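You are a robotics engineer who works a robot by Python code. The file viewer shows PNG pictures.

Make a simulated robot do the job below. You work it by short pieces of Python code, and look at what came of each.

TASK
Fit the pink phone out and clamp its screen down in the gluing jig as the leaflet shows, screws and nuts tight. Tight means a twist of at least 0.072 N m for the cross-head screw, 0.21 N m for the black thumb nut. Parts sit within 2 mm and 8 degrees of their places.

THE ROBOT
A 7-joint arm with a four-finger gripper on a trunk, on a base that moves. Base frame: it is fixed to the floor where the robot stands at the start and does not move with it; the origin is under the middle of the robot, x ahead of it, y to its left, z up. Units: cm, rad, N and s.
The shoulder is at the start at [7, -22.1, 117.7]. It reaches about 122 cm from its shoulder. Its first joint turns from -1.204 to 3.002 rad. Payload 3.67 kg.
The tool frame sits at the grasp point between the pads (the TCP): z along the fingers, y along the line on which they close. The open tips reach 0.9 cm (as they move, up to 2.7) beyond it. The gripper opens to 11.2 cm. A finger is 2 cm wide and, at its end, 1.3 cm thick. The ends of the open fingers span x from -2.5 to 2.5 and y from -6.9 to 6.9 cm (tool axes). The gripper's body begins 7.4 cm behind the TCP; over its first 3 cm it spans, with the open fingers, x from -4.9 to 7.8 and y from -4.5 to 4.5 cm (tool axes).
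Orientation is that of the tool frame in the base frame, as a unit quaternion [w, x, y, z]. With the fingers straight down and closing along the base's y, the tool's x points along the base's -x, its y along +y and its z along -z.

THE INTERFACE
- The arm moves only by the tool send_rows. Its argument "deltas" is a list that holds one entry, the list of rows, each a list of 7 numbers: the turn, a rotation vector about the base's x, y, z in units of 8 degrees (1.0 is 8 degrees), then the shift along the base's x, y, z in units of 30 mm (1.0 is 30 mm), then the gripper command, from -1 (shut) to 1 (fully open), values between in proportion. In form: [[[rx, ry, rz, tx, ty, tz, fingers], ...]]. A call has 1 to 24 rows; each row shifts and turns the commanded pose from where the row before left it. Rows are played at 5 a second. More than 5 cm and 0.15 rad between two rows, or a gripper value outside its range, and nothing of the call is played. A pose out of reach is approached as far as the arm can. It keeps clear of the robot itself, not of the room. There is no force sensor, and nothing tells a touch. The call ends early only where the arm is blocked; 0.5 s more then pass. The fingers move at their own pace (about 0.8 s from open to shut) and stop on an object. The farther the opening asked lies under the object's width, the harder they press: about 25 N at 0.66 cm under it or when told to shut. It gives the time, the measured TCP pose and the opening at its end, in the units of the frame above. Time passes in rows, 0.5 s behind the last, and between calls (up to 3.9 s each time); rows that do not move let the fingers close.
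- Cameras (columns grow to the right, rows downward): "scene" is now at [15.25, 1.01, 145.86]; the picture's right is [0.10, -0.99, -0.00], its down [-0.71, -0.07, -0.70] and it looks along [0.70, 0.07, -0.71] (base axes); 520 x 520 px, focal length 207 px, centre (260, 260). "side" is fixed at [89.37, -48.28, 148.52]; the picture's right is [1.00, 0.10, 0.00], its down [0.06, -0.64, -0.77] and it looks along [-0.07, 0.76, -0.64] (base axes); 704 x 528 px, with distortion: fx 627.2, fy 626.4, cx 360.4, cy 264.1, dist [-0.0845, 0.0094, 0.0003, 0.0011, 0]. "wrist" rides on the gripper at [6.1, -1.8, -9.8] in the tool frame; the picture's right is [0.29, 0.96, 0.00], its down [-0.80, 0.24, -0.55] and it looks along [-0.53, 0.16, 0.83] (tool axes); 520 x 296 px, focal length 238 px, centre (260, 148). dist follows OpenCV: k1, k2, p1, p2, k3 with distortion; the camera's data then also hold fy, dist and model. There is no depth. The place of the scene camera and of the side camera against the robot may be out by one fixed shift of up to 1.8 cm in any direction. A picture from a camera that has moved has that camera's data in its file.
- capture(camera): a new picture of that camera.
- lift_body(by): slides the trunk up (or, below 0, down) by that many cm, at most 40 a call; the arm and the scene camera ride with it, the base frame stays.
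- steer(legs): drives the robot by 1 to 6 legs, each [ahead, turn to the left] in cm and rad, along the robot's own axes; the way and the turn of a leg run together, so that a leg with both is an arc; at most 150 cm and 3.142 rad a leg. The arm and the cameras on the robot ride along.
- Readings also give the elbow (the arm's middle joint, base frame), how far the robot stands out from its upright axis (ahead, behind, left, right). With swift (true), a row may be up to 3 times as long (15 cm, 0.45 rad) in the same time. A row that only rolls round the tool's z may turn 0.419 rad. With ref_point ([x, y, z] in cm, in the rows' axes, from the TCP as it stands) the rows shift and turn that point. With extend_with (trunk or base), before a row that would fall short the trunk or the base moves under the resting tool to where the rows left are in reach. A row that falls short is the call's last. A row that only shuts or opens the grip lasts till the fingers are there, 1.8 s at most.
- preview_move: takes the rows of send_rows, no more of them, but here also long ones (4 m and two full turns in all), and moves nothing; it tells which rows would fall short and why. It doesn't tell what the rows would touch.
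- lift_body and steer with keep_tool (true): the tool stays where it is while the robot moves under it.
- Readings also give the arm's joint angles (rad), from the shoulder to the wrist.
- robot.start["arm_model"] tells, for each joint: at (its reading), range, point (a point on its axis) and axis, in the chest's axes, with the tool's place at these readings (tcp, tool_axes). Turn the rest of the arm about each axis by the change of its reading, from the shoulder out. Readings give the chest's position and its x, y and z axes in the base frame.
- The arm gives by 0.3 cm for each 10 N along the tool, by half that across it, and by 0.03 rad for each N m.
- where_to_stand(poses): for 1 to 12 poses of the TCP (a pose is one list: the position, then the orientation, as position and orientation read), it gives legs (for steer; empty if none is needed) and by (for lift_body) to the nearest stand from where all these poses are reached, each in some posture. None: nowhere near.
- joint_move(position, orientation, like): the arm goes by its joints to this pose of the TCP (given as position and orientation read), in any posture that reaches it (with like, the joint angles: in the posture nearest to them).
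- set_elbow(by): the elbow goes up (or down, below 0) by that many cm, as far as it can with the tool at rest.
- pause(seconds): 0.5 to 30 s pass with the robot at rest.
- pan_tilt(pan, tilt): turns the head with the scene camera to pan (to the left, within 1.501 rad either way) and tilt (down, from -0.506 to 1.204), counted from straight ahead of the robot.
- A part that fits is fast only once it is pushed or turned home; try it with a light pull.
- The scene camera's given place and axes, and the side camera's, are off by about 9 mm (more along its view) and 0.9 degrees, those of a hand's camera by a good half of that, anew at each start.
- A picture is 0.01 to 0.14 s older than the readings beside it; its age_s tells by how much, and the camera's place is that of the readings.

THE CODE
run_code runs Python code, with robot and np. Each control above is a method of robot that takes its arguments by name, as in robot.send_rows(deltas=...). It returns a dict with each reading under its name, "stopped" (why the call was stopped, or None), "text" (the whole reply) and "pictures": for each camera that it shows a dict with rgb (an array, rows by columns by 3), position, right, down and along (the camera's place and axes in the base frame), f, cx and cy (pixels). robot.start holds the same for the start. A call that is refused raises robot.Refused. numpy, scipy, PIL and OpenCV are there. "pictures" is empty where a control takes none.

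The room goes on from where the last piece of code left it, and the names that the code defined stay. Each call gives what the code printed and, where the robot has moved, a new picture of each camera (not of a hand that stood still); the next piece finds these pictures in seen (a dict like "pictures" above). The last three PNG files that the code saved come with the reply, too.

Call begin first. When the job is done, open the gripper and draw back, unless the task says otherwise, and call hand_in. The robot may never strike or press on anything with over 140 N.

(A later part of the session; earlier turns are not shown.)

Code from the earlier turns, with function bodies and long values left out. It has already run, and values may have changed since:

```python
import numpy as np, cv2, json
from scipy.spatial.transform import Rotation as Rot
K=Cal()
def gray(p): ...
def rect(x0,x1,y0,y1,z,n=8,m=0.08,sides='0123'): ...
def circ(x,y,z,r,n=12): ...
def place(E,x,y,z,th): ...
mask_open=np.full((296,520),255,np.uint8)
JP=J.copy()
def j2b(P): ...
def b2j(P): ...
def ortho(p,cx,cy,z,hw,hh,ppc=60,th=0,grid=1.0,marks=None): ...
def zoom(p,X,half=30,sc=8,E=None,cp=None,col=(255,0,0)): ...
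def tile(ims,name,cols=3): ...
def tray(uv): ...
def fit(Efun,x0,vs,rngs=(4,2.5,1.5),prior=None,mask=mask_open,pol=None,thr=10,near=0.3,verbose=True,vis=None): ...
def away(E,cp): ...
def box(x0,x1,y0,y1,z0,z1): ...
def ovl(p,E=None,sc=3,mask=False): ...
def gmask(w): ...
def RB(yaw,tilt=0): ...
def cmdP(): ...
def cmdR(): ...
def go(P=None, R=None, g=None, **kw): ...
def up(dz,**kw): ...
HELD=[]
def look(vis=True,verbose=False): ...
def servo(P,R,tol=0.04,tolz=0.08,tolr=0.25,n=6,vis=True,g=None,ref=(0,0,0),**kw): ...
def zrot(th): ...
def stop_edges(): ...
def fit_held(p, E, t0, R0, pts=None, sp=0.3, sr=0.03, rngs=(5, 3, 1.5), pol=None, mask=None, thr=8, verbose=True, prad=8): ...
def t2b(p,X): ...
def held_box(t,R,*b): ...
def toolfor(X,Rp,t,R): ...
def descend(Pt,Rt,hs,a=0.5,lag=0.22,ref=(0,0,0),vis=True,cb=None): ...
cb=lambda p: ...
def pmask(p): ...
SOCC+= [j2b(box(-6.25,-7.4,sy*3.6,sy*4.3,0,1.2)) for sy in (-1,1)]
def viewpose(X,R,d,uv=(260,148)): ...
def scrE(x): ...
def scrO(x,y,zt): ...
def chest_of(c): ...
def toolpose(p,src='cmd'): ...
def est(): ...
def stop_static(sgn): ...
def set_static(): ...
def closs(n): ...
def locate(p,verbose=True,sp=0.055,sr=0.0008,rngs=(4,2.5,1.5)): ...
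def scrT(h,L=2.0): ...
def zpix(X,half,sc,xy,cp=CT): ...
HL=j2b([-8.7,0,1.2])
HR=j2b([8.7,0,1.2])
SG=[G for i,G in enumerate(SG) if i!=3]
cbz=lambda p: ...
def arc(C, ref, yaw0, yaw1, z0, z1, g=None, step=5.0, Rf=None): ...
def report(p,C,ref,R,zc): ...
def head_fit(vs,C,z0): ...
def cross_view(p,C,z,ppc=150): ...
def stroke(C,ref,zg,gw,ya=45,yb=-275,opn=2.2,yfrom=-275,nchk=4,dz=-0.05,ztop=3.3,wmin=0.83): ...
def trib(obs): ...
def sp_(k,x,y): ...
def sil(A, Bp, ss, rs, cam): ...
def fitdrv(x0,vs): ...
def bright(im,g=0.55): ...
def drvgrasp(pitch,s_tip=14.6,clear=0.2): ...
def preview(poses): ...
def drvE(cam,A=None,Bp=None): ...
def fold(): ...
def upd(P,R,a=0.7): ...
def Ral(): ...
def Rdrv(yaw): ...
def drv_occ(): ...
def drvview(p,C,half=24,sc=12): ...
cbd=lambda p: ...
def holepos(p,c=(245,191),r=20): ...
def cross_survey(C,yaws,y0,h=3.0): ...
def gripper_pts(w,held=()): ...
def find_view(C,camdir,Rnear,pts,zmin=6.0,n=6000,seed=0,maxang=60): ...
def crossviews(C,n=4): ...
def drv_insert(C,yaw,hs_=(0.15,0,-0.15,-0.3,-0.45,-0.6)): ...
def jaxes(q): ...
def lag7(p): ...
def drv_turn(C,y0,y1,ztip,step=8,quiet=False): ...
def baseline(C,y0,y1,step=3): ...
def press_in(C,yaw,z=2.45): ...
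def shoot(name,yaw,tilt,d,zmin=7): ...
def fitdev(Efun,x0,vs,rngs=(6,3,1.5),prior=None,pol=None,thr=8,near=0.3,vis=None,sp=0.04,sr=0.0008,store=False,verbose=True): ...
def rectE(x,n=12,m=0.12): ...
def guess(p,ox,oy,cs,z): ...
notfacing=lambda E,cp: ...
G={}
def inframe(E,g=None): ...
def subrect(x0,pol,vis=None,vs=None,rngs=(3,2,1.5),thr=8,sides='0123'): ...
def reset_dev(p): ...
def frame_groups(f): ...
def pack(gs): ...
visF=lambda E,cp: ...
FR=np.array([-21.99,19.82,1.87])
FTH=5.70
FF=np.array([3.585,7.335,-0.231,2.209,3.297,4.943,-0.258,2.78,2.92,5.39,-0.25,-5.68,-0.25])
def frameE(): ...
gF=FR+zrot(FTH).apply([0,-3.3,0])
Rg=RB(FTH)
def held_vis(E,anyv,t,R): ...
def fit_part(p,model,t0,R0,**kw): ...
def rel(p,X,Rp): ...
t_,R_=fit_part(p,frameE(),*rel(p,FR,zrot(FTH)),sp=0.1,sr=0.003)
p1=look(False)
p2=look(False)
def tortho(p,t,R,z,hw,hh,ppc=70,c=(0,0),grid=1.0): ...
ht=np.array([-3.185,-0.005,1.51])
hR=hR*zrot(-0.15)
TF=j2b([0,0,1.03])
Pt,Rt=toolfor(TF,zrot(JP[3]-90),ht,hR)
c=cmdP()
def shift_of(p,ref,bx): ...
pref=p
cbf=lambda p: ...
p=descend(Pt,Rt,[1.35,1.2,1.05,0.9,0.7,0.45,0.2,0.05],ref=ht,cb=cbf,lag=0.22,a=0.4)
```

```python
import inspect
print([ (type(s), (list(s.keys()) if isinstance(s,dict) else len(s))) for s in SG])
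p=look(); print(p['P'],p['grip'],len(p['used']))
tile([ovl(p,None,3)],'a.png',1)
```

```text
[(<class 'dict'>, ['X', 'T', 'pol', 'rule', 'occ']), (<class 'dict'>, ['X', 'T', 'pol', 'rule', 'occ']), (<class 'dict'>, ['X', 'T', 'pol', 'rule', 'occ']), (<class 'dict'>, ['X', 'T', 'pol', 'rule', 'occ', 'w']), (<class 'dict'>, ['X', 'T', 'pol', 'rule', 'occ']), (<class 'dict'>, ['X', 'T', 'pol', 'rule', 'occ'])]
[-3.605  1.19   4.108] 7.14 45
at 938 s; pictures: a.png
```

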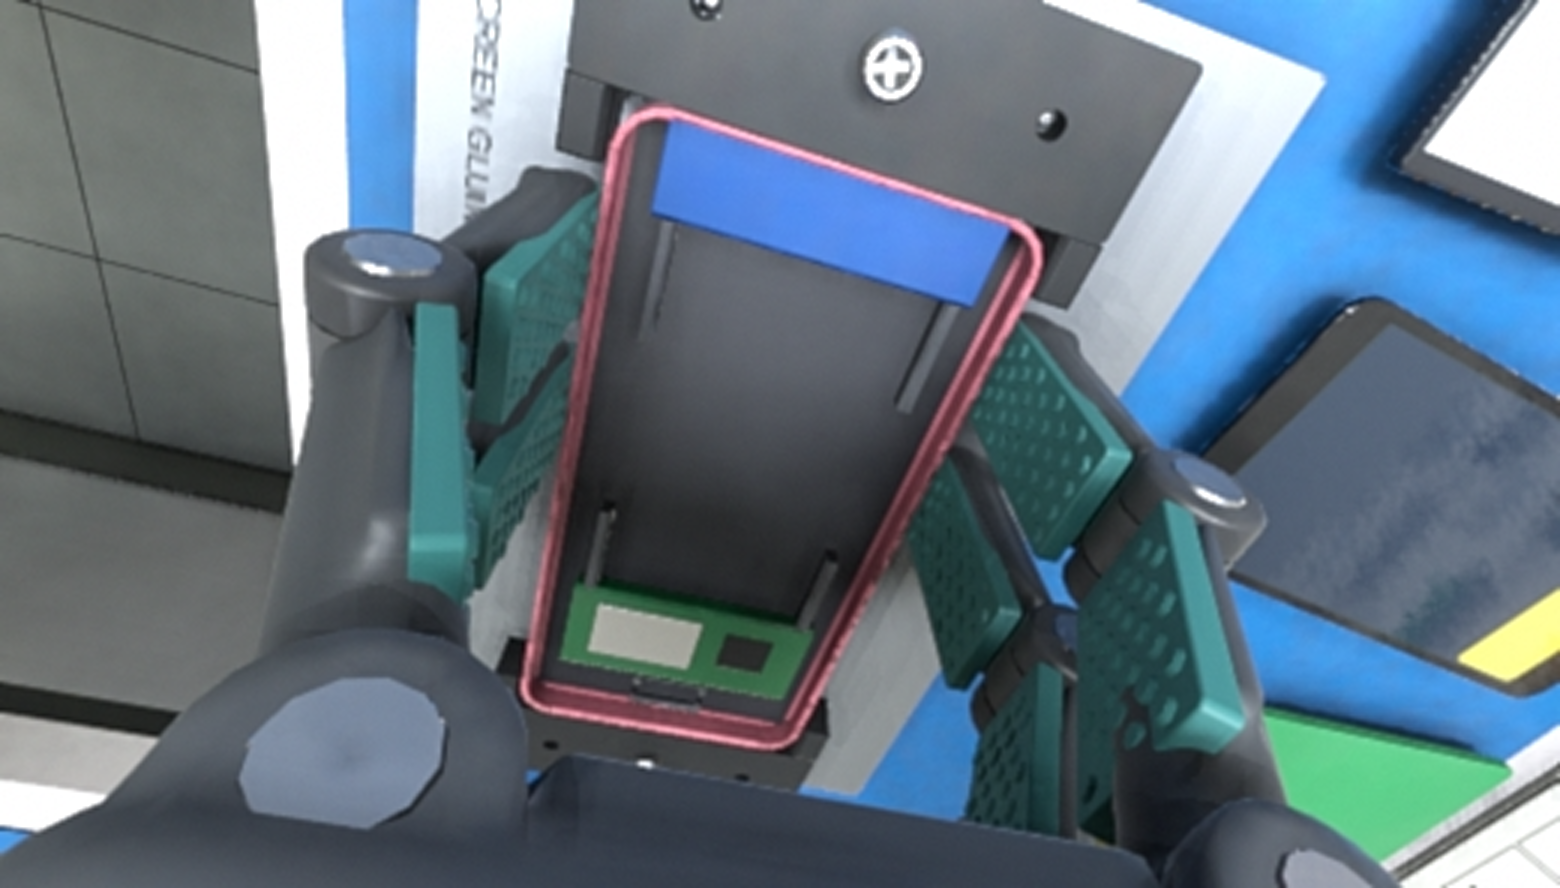

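```python
p=descend(Pt,Rt,[-0.08,-0.18,-0.3],ref=ht,cb=cbf,a=0,lag=0.2)
print(lag7(p))
tile([ovl(p,None,3)],'a.png',1)
```

```text
h -0.08 e [-0.06  -0.02   0.028] er [-0.122  0.079  0.076] n 46 g 7.14
    in-hand shift far (array([0., 0.]), 1.0) near (array([-0.5 ,  0.75]), 0.88)
h -0.18 e [-0.04  -0.002  0.113] er [-0.014  0.088  0.237] n 43 g 7.14
    in-hand shift far (array([0., 0.]), 1.0) near (array([-0.25,  0.5 ]), 0.9)
h -0.30 e [-0.04   0.001  0.22 ] er [0.022 0.124 0.2  ] n 44 g 7.14
    in-hand shift far (array([0., 0.]), 1.0) near (array([-0.25,  0.5 ]), 0.9)
lag
[ 0.041 -0.121 -0.217]
at 939 s; pictures: scene, wrist, side, a.png
```

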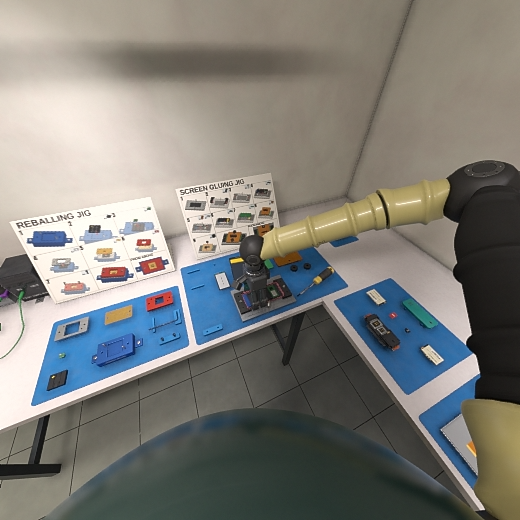

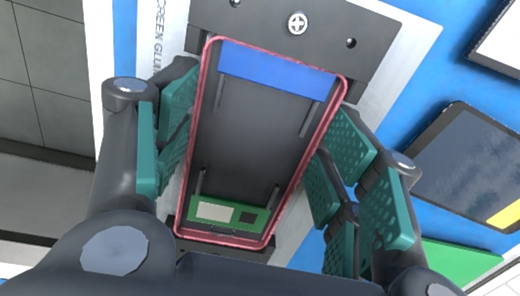

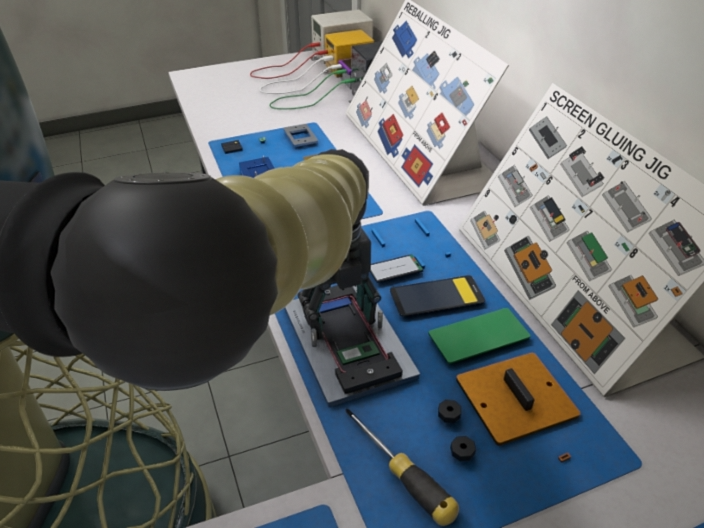

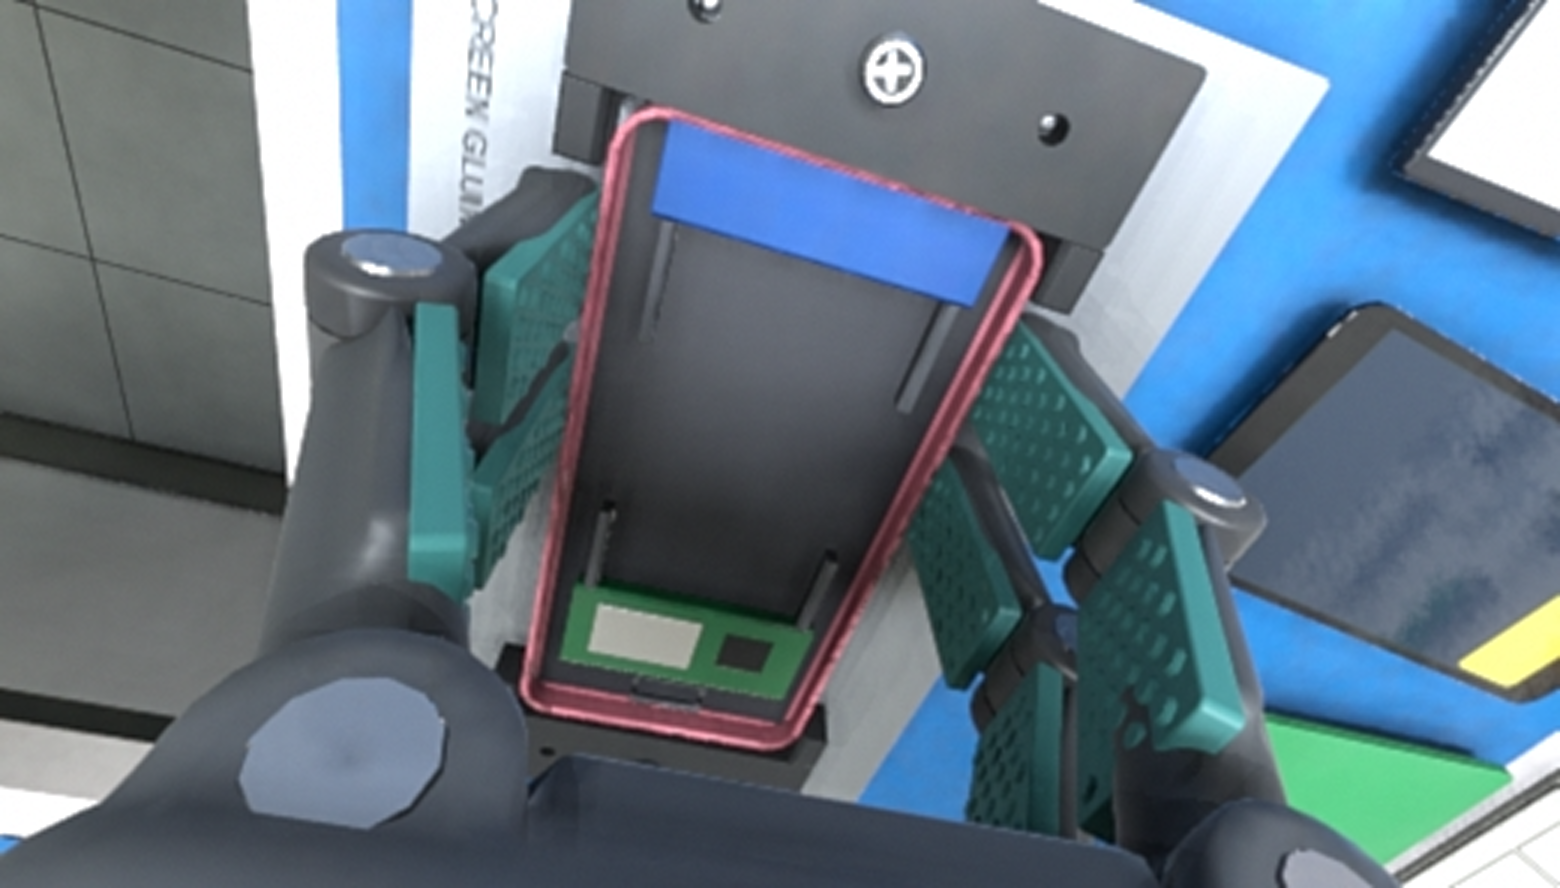

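```python
p=descend(Pt,Rt,[-0.42],ref=ht,cb=cbf,a=0,lag=0.5)
p=descend(Pt,Rt,[-0.1],ref=ht,cb=cbf,a=0,lag=0.5)
Xf=t2b(p,ht); print('frame rim centre',Xf,b2j(Xf))
go(g=8.2,hold=3); HELD[:]=[]
SOCC0=list(SOCC)
FRB=j2b(box(-7.3,7.3,-3.6,3.6,0.05,1.0)); SOCC.append(FRB)
p1=look(); print(p1['P'],p1['grip'],len(p1['used']))
up(1.5,v=0.6); p2=look(); print(p2['P'],len(p2['used']))
up(5,v=1.5); p3=look(); print(p3['P'],len(p3['used']))
tile([ovl(q,None,2) for q in (p1,p2,p3)],'a.png',1)
```

```text
h -0.42 e [-0.036 -0.001  0.327] er [0.216 0.101 0.203] n 45 g 7.14
    in-hand shift far (array([0., 0.]), 1.0) near (array([-0.25,  0.75]), 0.89)
h -0.10 e [-0.038 -0.001  0.013] er [0.106 0.09  0.198] n 44 g 7.14
    in-hand shift far (array([0., 0.]), 1.0) near (array([-0.25,  0.5 ]), 0.91)
frame rim centre [-0.437  1.179  2.431] [-0.038 -0.001  0.943]
[-3.6    1.206  3.922] 8.15 56
[-3.632  1.257  5.423] 83
[-3.417  1.249 10.352] 98
at 943 s; pictures: scene, wrist, side, a.png
```

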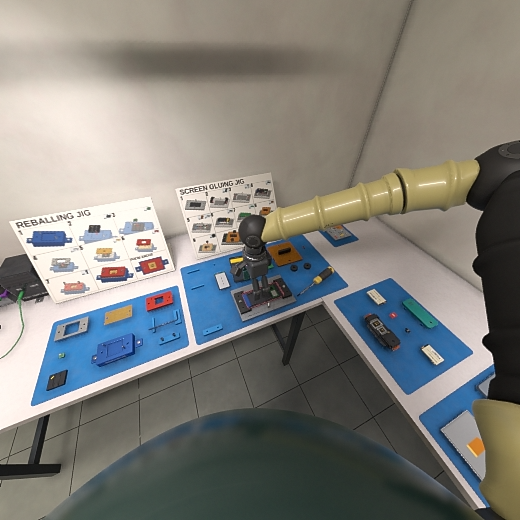

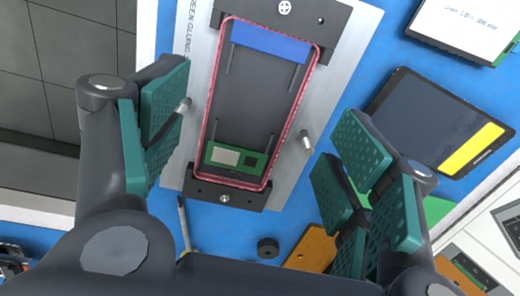

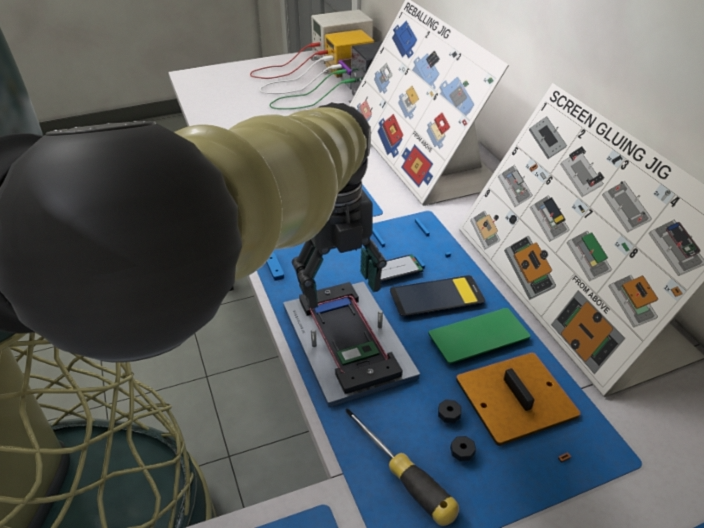

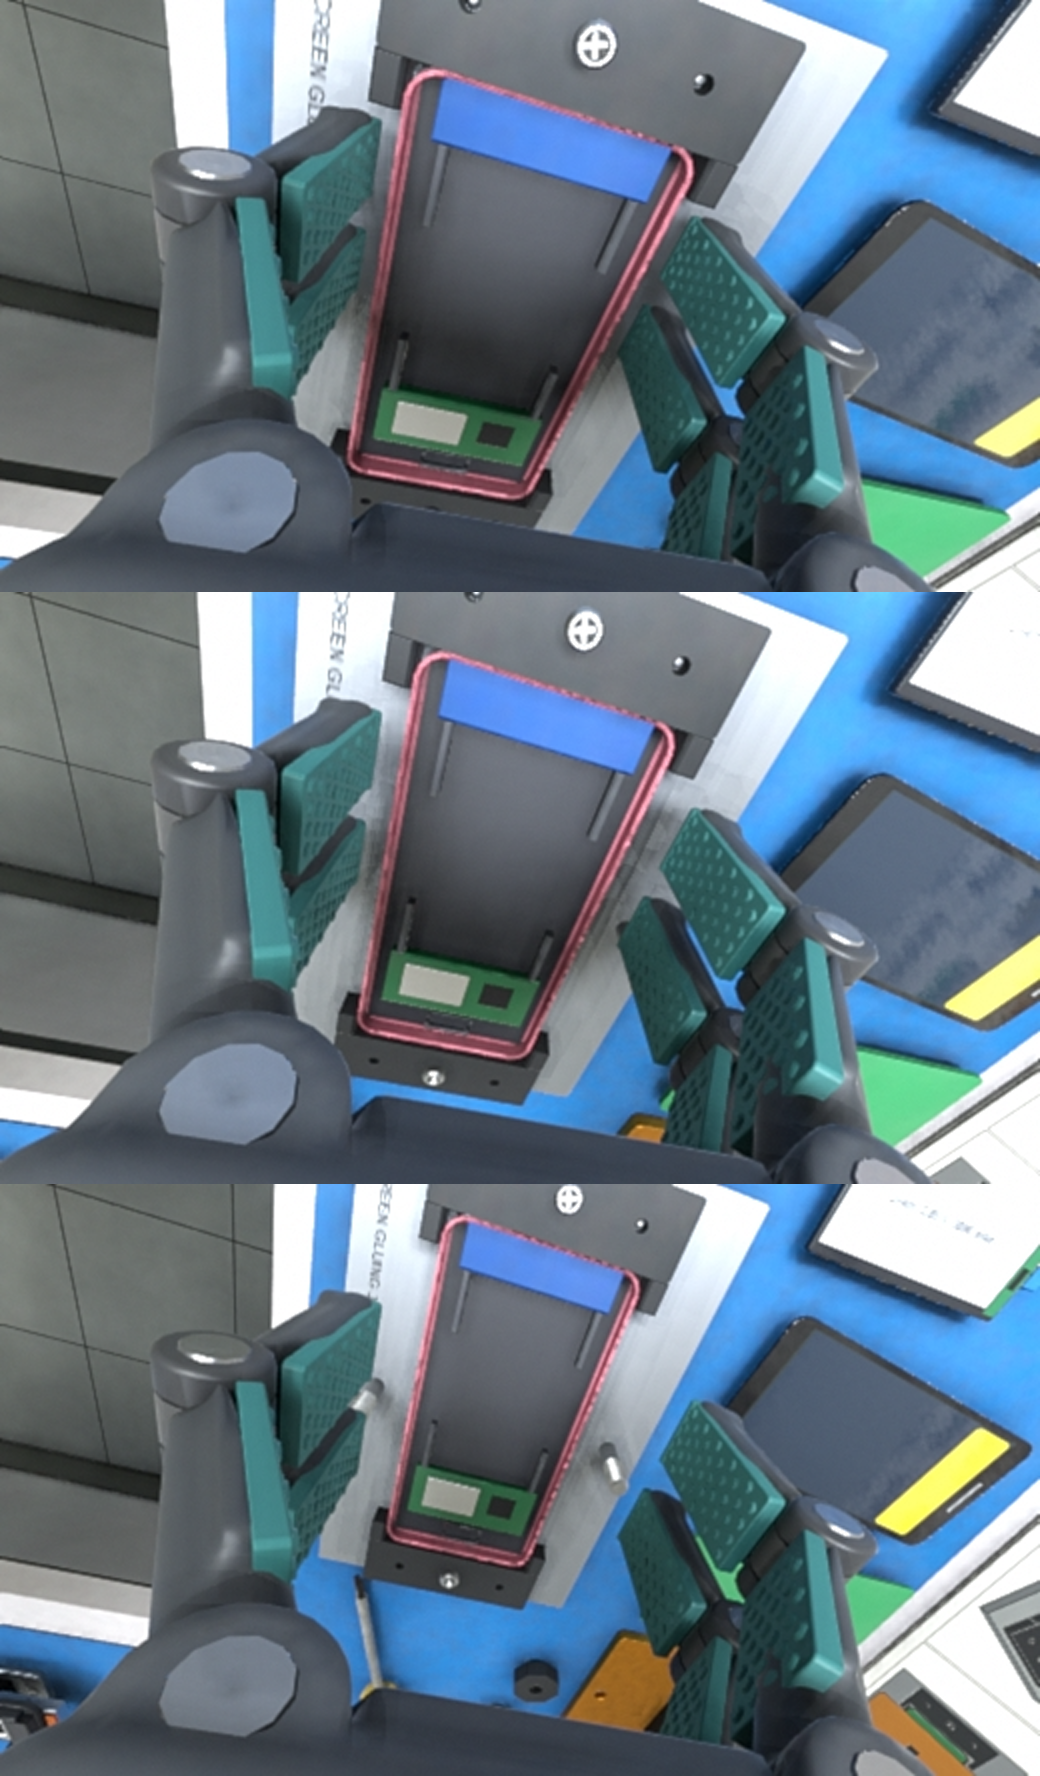

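```python
go(g=11.2,hold=2)
XP=j2b([6.2,0,0.4]); FV=[]
def viewat(X,yaw,ztcp,uv=(260,70),tilt=0):
    R=RB(yaw,tilt); dr=R.apply(tray(uv)); cz=ztcp+R.apply(K.t)[2]; s=(X[2]-cz)/dr[2]
    return np.array(X)-dr*s-R.apply(K.t),R
for yaw in (0,-90,-180,-270):
    P,R=viewat(XP,yaw,6.6); print(yaw,P)
    go(np.r_[P[:2],9],R); go(P,R,v=1.5); p=look(); upd(p['P'],p['R']); FV.append(p); print(p['P'],len(p['used']),p['med']); up(2.4,v=1.5)
tile([bright(ortho(q,*j2b([5.7,0,0.4]),2.2,2.6,110,JP[3],0.5)) for q in FV],'a.png',4)
tile([ovl(q,None,2) for q in FV[:2]]+[ovl(q,None,2) for q in FV[2:]],'b.png',1)
```

```text
0 [5.202 3.414 6.6  ]
[5.375 3.446 6.522] 82 0.22431171110169368
-90 [8.065 1.748 6.6  ]
[8.04  1.905 6.639] 57 0.11989758756066915
-180 [ 6.399 -1.115  6.6  ]
[ 6.396 -1.395  6.483] 47 0.09748464505530055
-270 [3.537 0.551 6.6  ]
[3.447 0.67  6.673] 116 0.16610503842057353
at 964 s; pictures: scene, wrist, side, a.png
```

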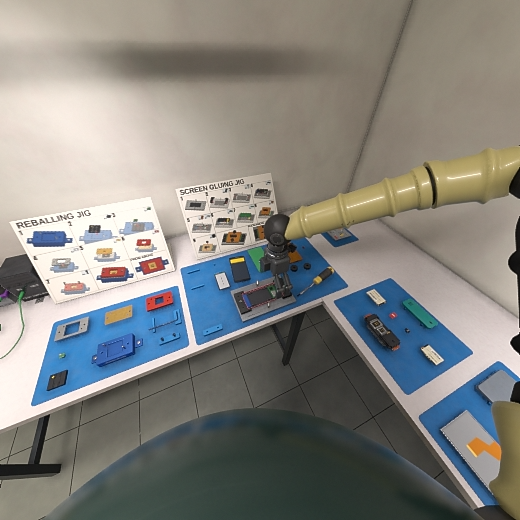

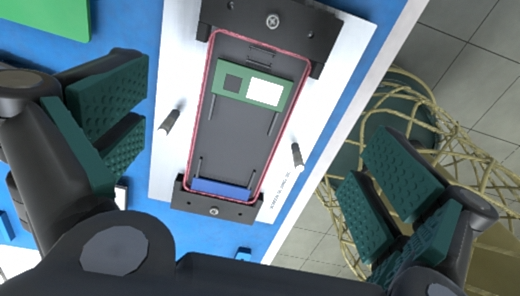

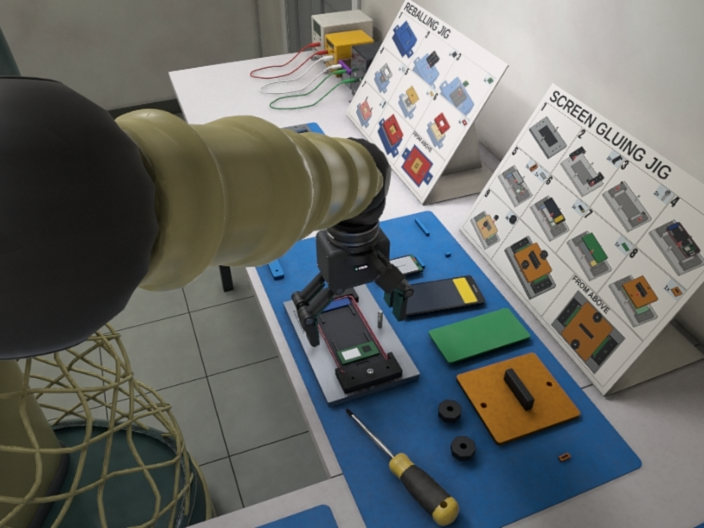

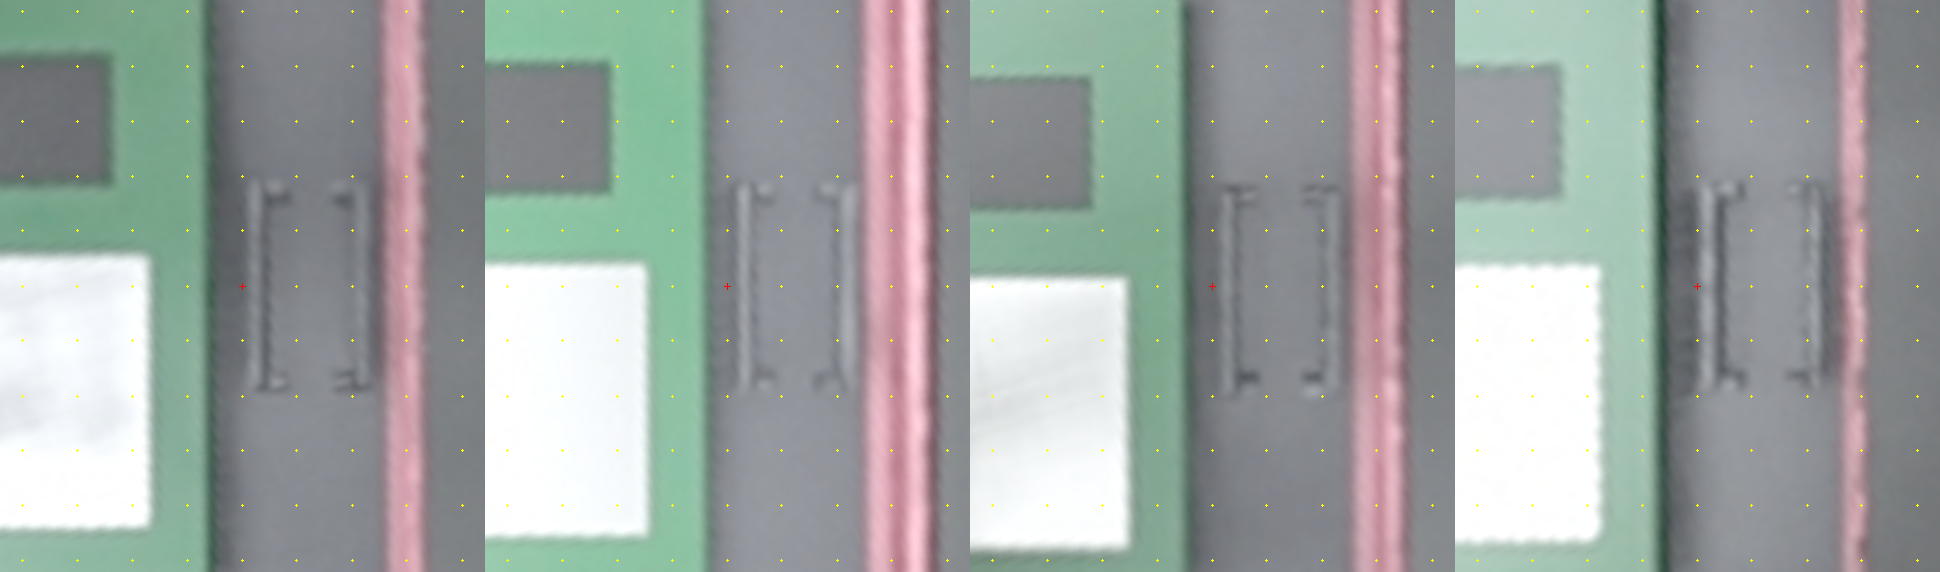

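```python
for yaw,uv in ((-270,(260,190)),(-180,(260,190)),(-90,(260,190)),(0,(260,190))):
    P,R=viewat(XP,yaw,6.6,uv); print(yaw,P)
    go(np.r_[P[:2],9],R); go(P,R,v=1.5); p=look(); upd(p['P'],p['R']); FV.append(p); print(p['P'],len(p['used']),p['med']); up(2.4,v=1.5)
tile([bright(ortho(q,*j2b([5.7,0,0.4]),2.2,2.6,110,JP[3],0.5)) for q in FV[4:]],'a.png',4)
tile([bright(zoom(q,XP,30,8)) for q in FV],'b.png',4)
print(FF)
```

```text
-270 [12.947  3.507  6.6  ]
[12.907  3.452  6.702] 68 0.1614185872120672
-180 [3.444 8.296 6.6  ]
[3.436 8.196 6.575] 58 0.06173329028995104
-90 [-1.345 -1.207  6.6  ]
[-1.43  -1.232  6.618] 84 0.11054114605813257
0 [ 8.158 -5.996  6.6  ]
[ 8.147 -6.195  6.737] 96 0.058547634307082624
[ 3.585  7.335 -0.231  2.209  3.297  4.943 -0.258  2.78   2.92   5.39  -0.25  -5.68  -0.25 ]
at 981 s; pictures: scene, wrist, side, a.png, b.png
```

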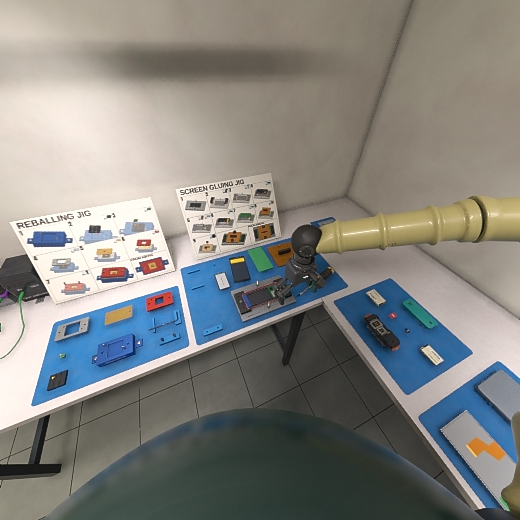

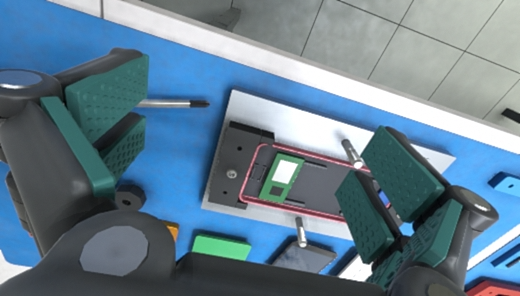

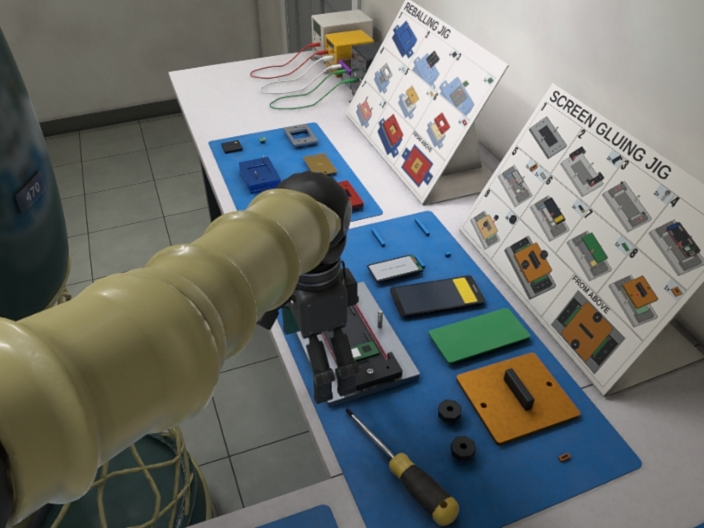

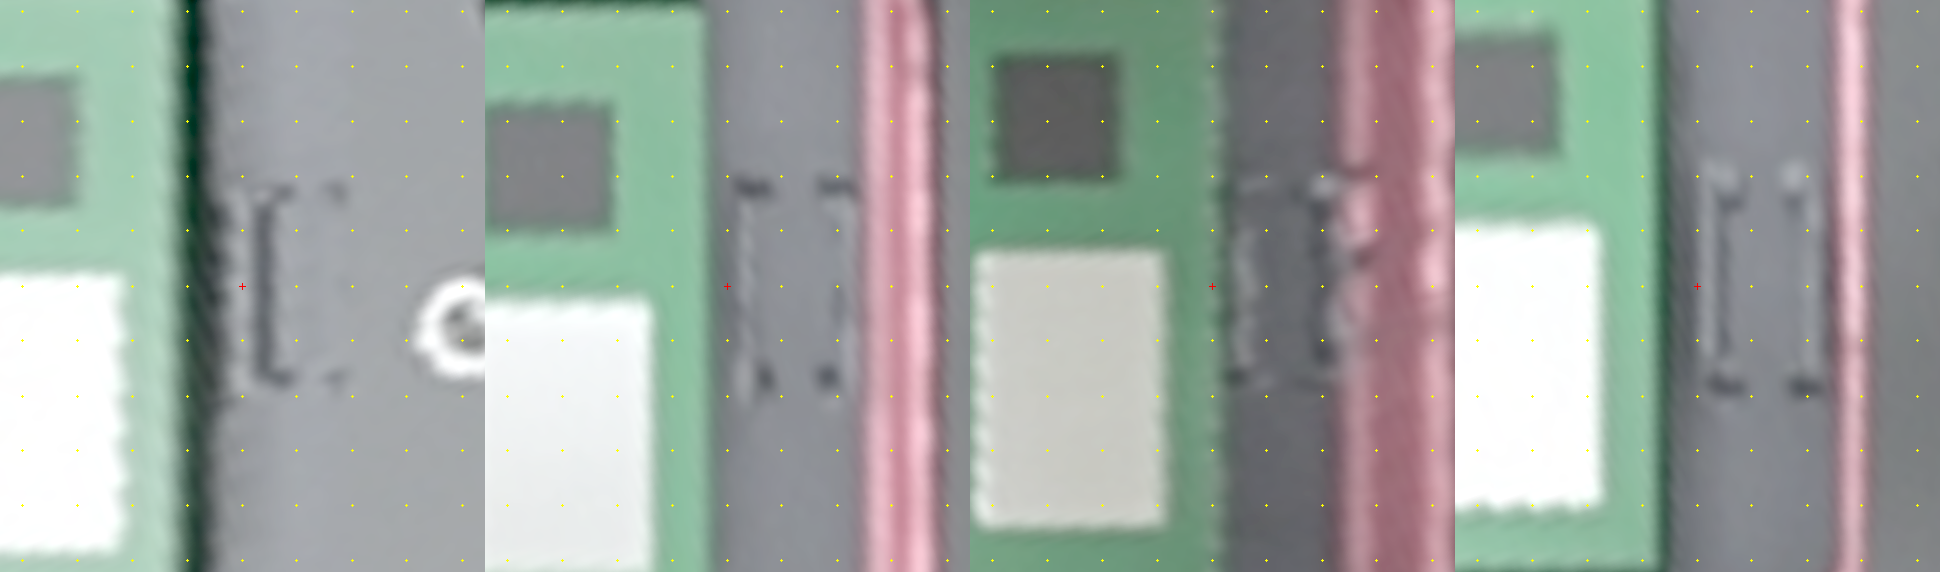

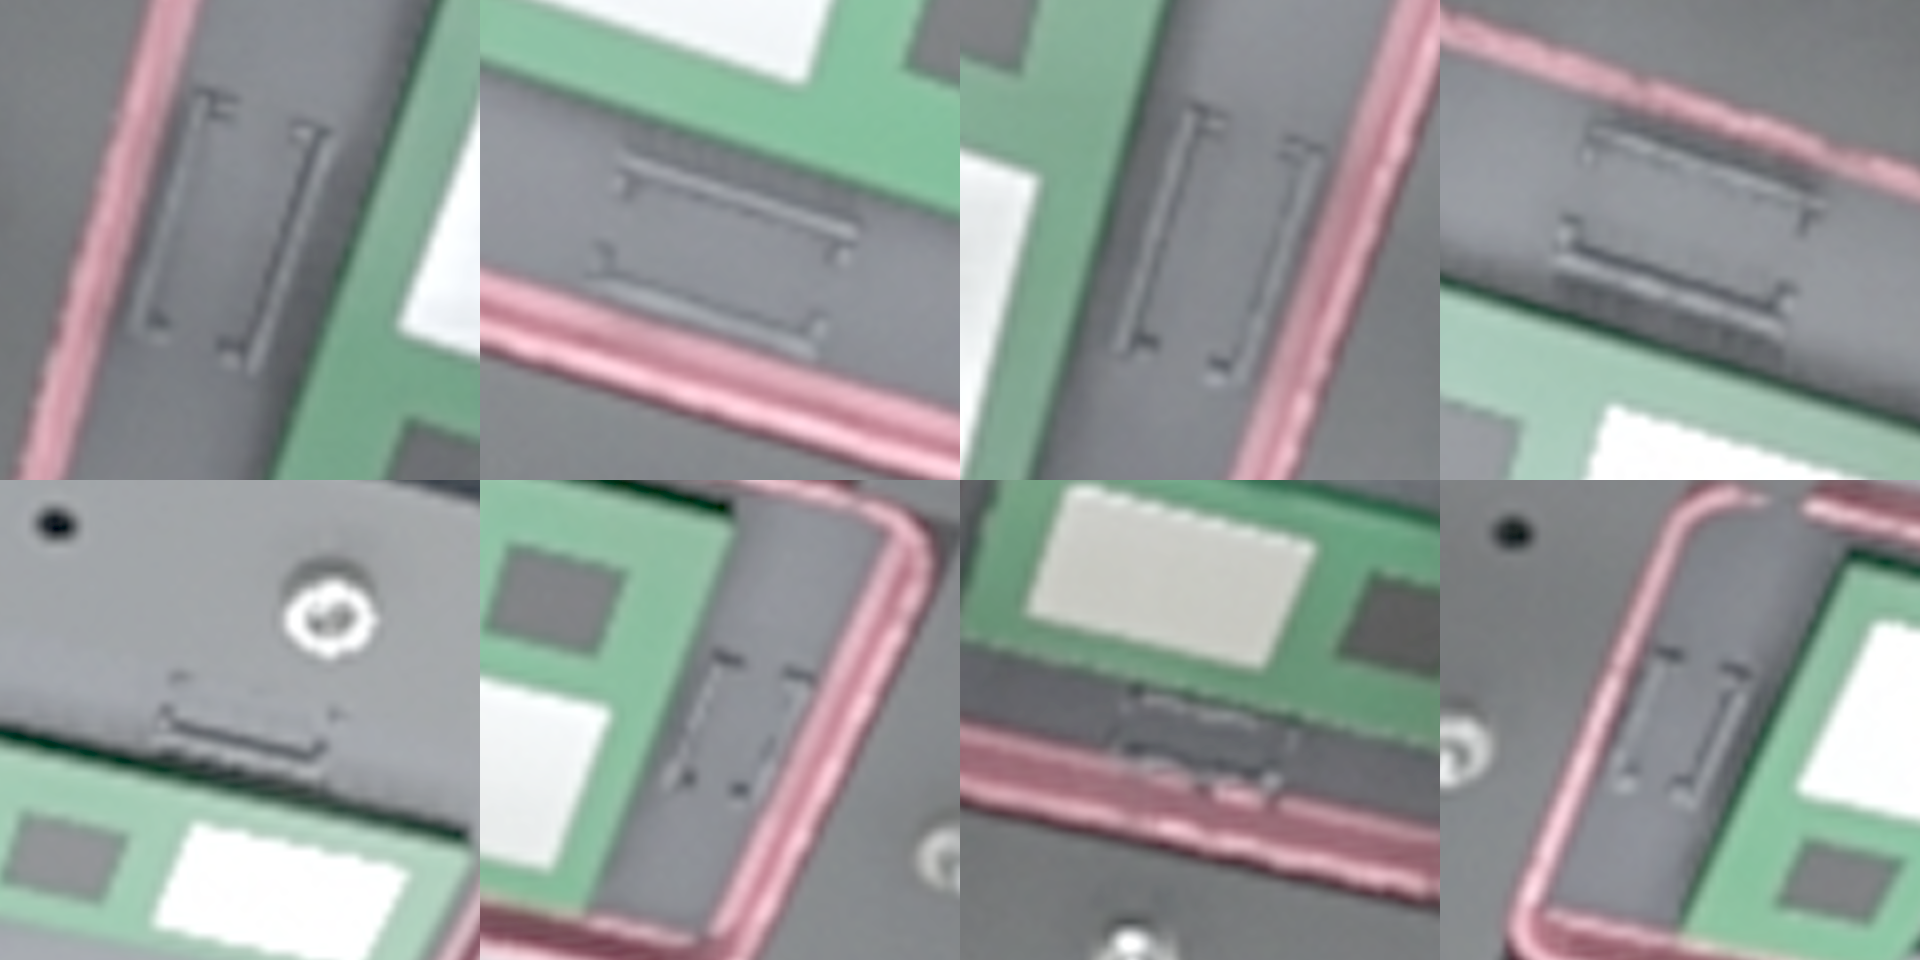

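```python
def jE(E): return place(E,JP[0],JP[1],JP[2],JP[3])
VV=FV+[p2,p3]
gm=lambda p:gmask(p['grip']+.05) if p['grip']<11 else mask_open
sh=fit(lambda x:jE(rect(x[0],x[1],x[2],x[3],x[4],8,0.15)),[3.3,4.94,-2.21,0.23,0.75],VV,rngs=(3,2,1.5),mask=gm,pol=[-.6,-.5,-.6]);print('shield',sh)
pc=fit(lambda x:jE(rect(x[0],x[1],x[2],x[3],x[4],8,0.15)),[2.92,5.39,-2.78,2.78,0.7],VV,rngs=(3,2,1.5),mask=gm,pol=[0.3,-0.9,-0.1],vis=away);print('pcb',pc)
tile([bright(ortho(q,*j2b([0,0,0.5]),8,4.2,60,JP[3],1)) for q in (FV[3],FV[0],FV[7],FV[5],FV[6],p3)],'a.png',2)
```

```text
fit [ 3.305  4.935 -2.241  0.187  0.757] n [32, 32, 32, 32, 32, 32, 32, 32, 32, 32] med px 0.15
shield [ 3.305  4.935 -2.241  0.187  0.757]
fit [ 2.972  5.406 -2.815  2.771  0.81 ] n [16, 23, 24, 24, 16, 16, 16, 16, 24, 24] med px 0.20
pcb [ 2.972  5.406 -2.815  2.771  0.81 ]
at 981 s; pictures: a.png
```

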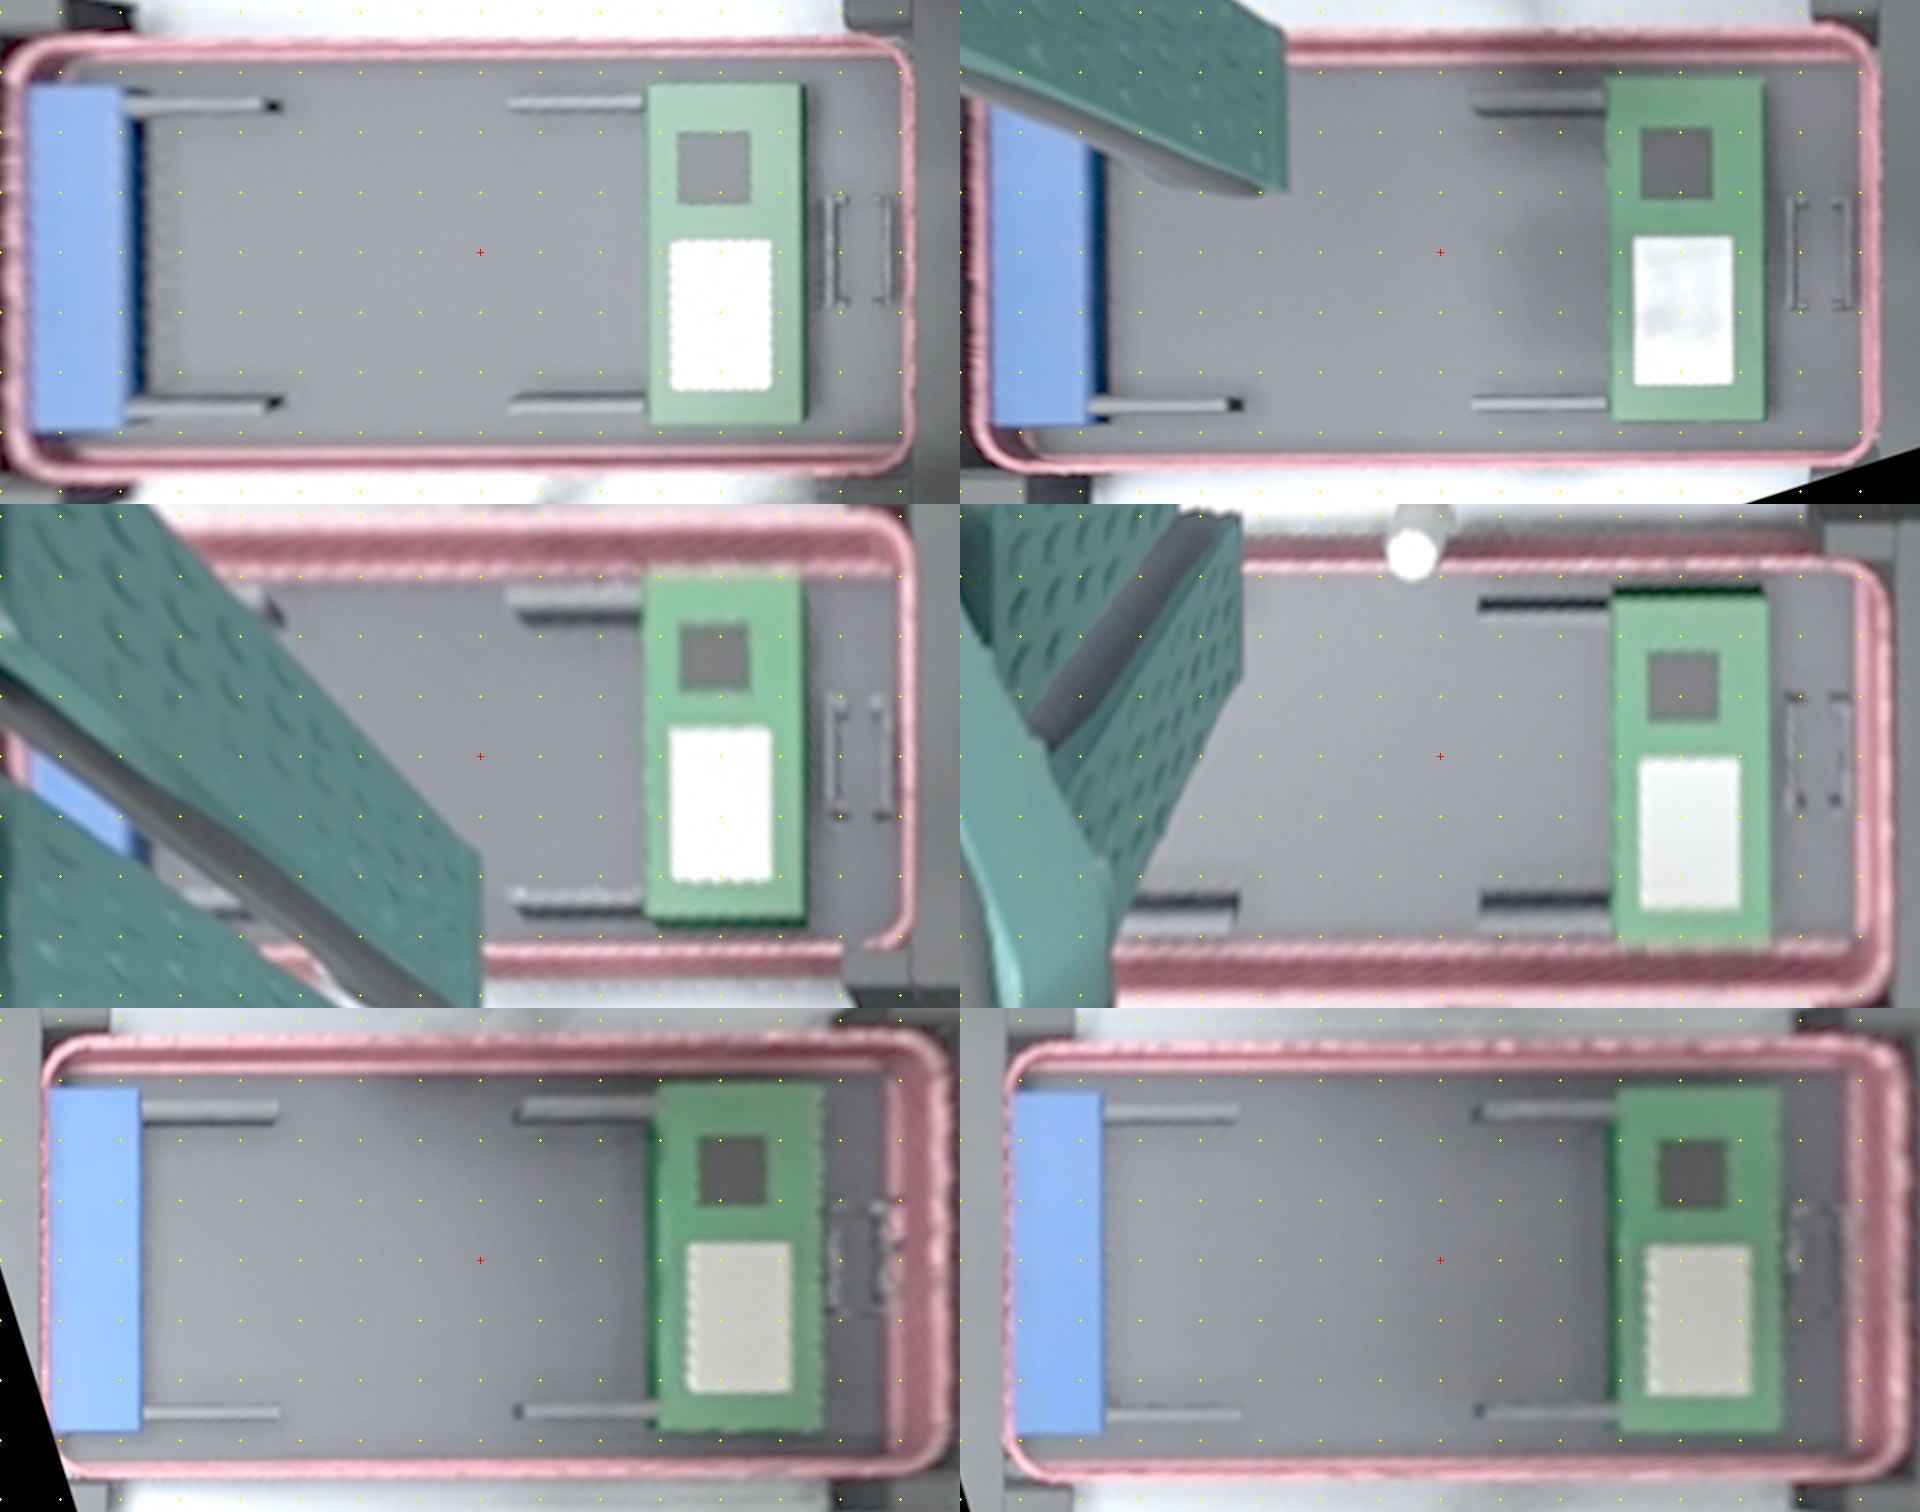

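```python
def RT(yaw,t): return RB(yaw)*Rot.from_euler('y',-np.radians(t))
print(RT(-270,15).as_matrix())
XS=np.array(G['spk'][:3]); SV=[]
for yaw,uv,z in ((0,(260,170),3.0),(-90,(260,90),2.6),(-180,(260,170),3.0),(-270,(260,90),2.6)):
    P,R=viewat(XS,yaw,z,uv); print(yaw,P, gripper_pts(11.2).shape)
    Q=R.apply(gripper_pts(11.2))+P; print(Q.min(0),Q.max(0))
print(G['spk'],G['plate'])
preview([(np.r_[XS[:2],9],RB(0)),(np.r_[XS[:2],9],RB(-130)),(np.r_[XS[:2],9],RB(-266)),(np.r_[XS[:2]-[1.4,0],3.3],RT(-266,15)),(np.r_[XS[:2],10],RT(-266,15)),(j2b([4.6,0,8]),RT(-270,15)),(j2b([4.6,0,3.5]),RT(-270,15))])
```

```text
[[ 0.966  0.    -0.259]
 [ 0.    -1.    -0.   ]
 [-0.259  0.    -0.966]]
0 [29.919 15.88   3.   ] (24, 3)
[22.319  8.08   0.3  ] [37.519 21.88  31.   ]
-90 [30.84  19.657  2.6  ] (24, 3)
[23.04  12.057 -0.1  ] [36.84  27.257 30.6  ]
-180 [27.661 22.366  3.   ] (24, 3)
[20.061 16.366  0.3  ] [35.261 30.166 31.   ]
-270 [26.74 18.59  2.6 ] (24, 3)
[20.74 10.99 -0.1 ] [34.54 26.19 30.6 ]
[28.79  19.123  0.72   3.774  0.367  0.756] [18.192 18.719  1.097 -1.85   6.019  6.424]
every row is in reach
at 981 s; pictures: scene, wrist, side
```

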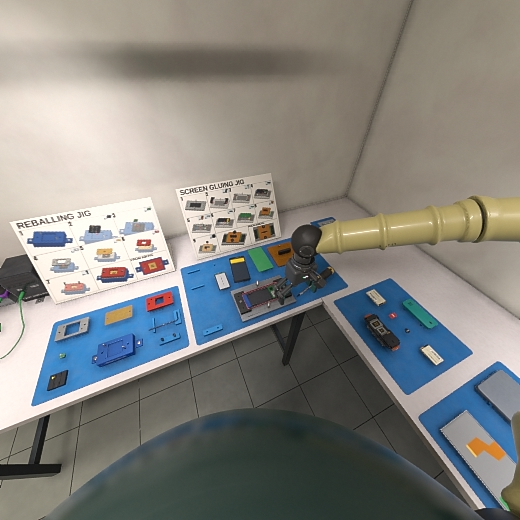

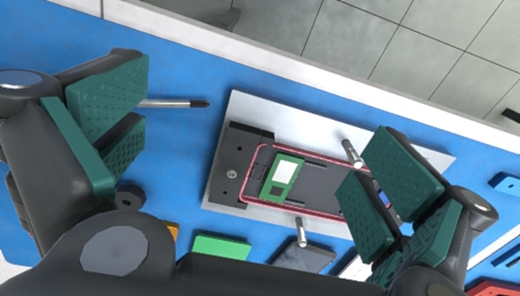

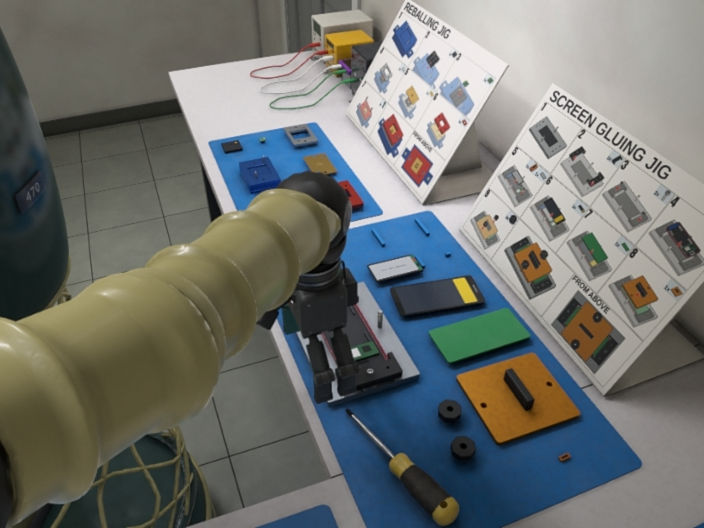

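```python
for yaw,uv,z in ((0,(260,170),3.6),(-90,(260,170),3.0),(-180,(260,170),4.2),(-270,(260,170),3.0),(-270,(260,60),2.8)):
    P,R=viewat(XS,yaw,z,uv)
    if yaw==-90: P[2]=4.3
    go(np.r_[P[:2],8],R); go(P,R,v=1.5); p=look(); upd(p['P'],p['R']); SV.append(p); print(P,p['P'],len(p['used']),p['med'],p['dev']); go(np.r_[P[:2],8],v=2)
tile([bright(zoom(q,XS,22,9),0.7) for q in SV]+[bright(ortho(q,*XS,1.4,1.4,141,3.77,0.5),0.7) for q in SV],'a.png',5)
```

```text
[30.065 15.419  3.6  ] [30.173 15.597  3.163] 0 -1 [-0.029  0.007  0.043  0.001  0.     0.001]
[25.547 17.994  4.3  ] [25.415 17.702  4.561] 0 -1 [-0.028  0.017  0.001  0.002 -0.    -0.   ]
[27.37  23.289  4.2  ] [27.202 23.575  4.014] 3 0.07340442090539043 [ 0.072  0.028  0.004 -0.001 -0.001 -0.   ]
[32.033 20.252  3.   ] [32.246 20.222  3.21 ] 0 -1 [ 0.008  0.011  0.01   0.002 -0.001 -0.   ]
[25.375 18.161  2.8  ] [25.463 18.054  2.973] 0 -1 [-0.022 -0.015  0.003  0.001 -0.    -0.   ]
at 1006 s; pictures: scene, wrist, side, a.png
```

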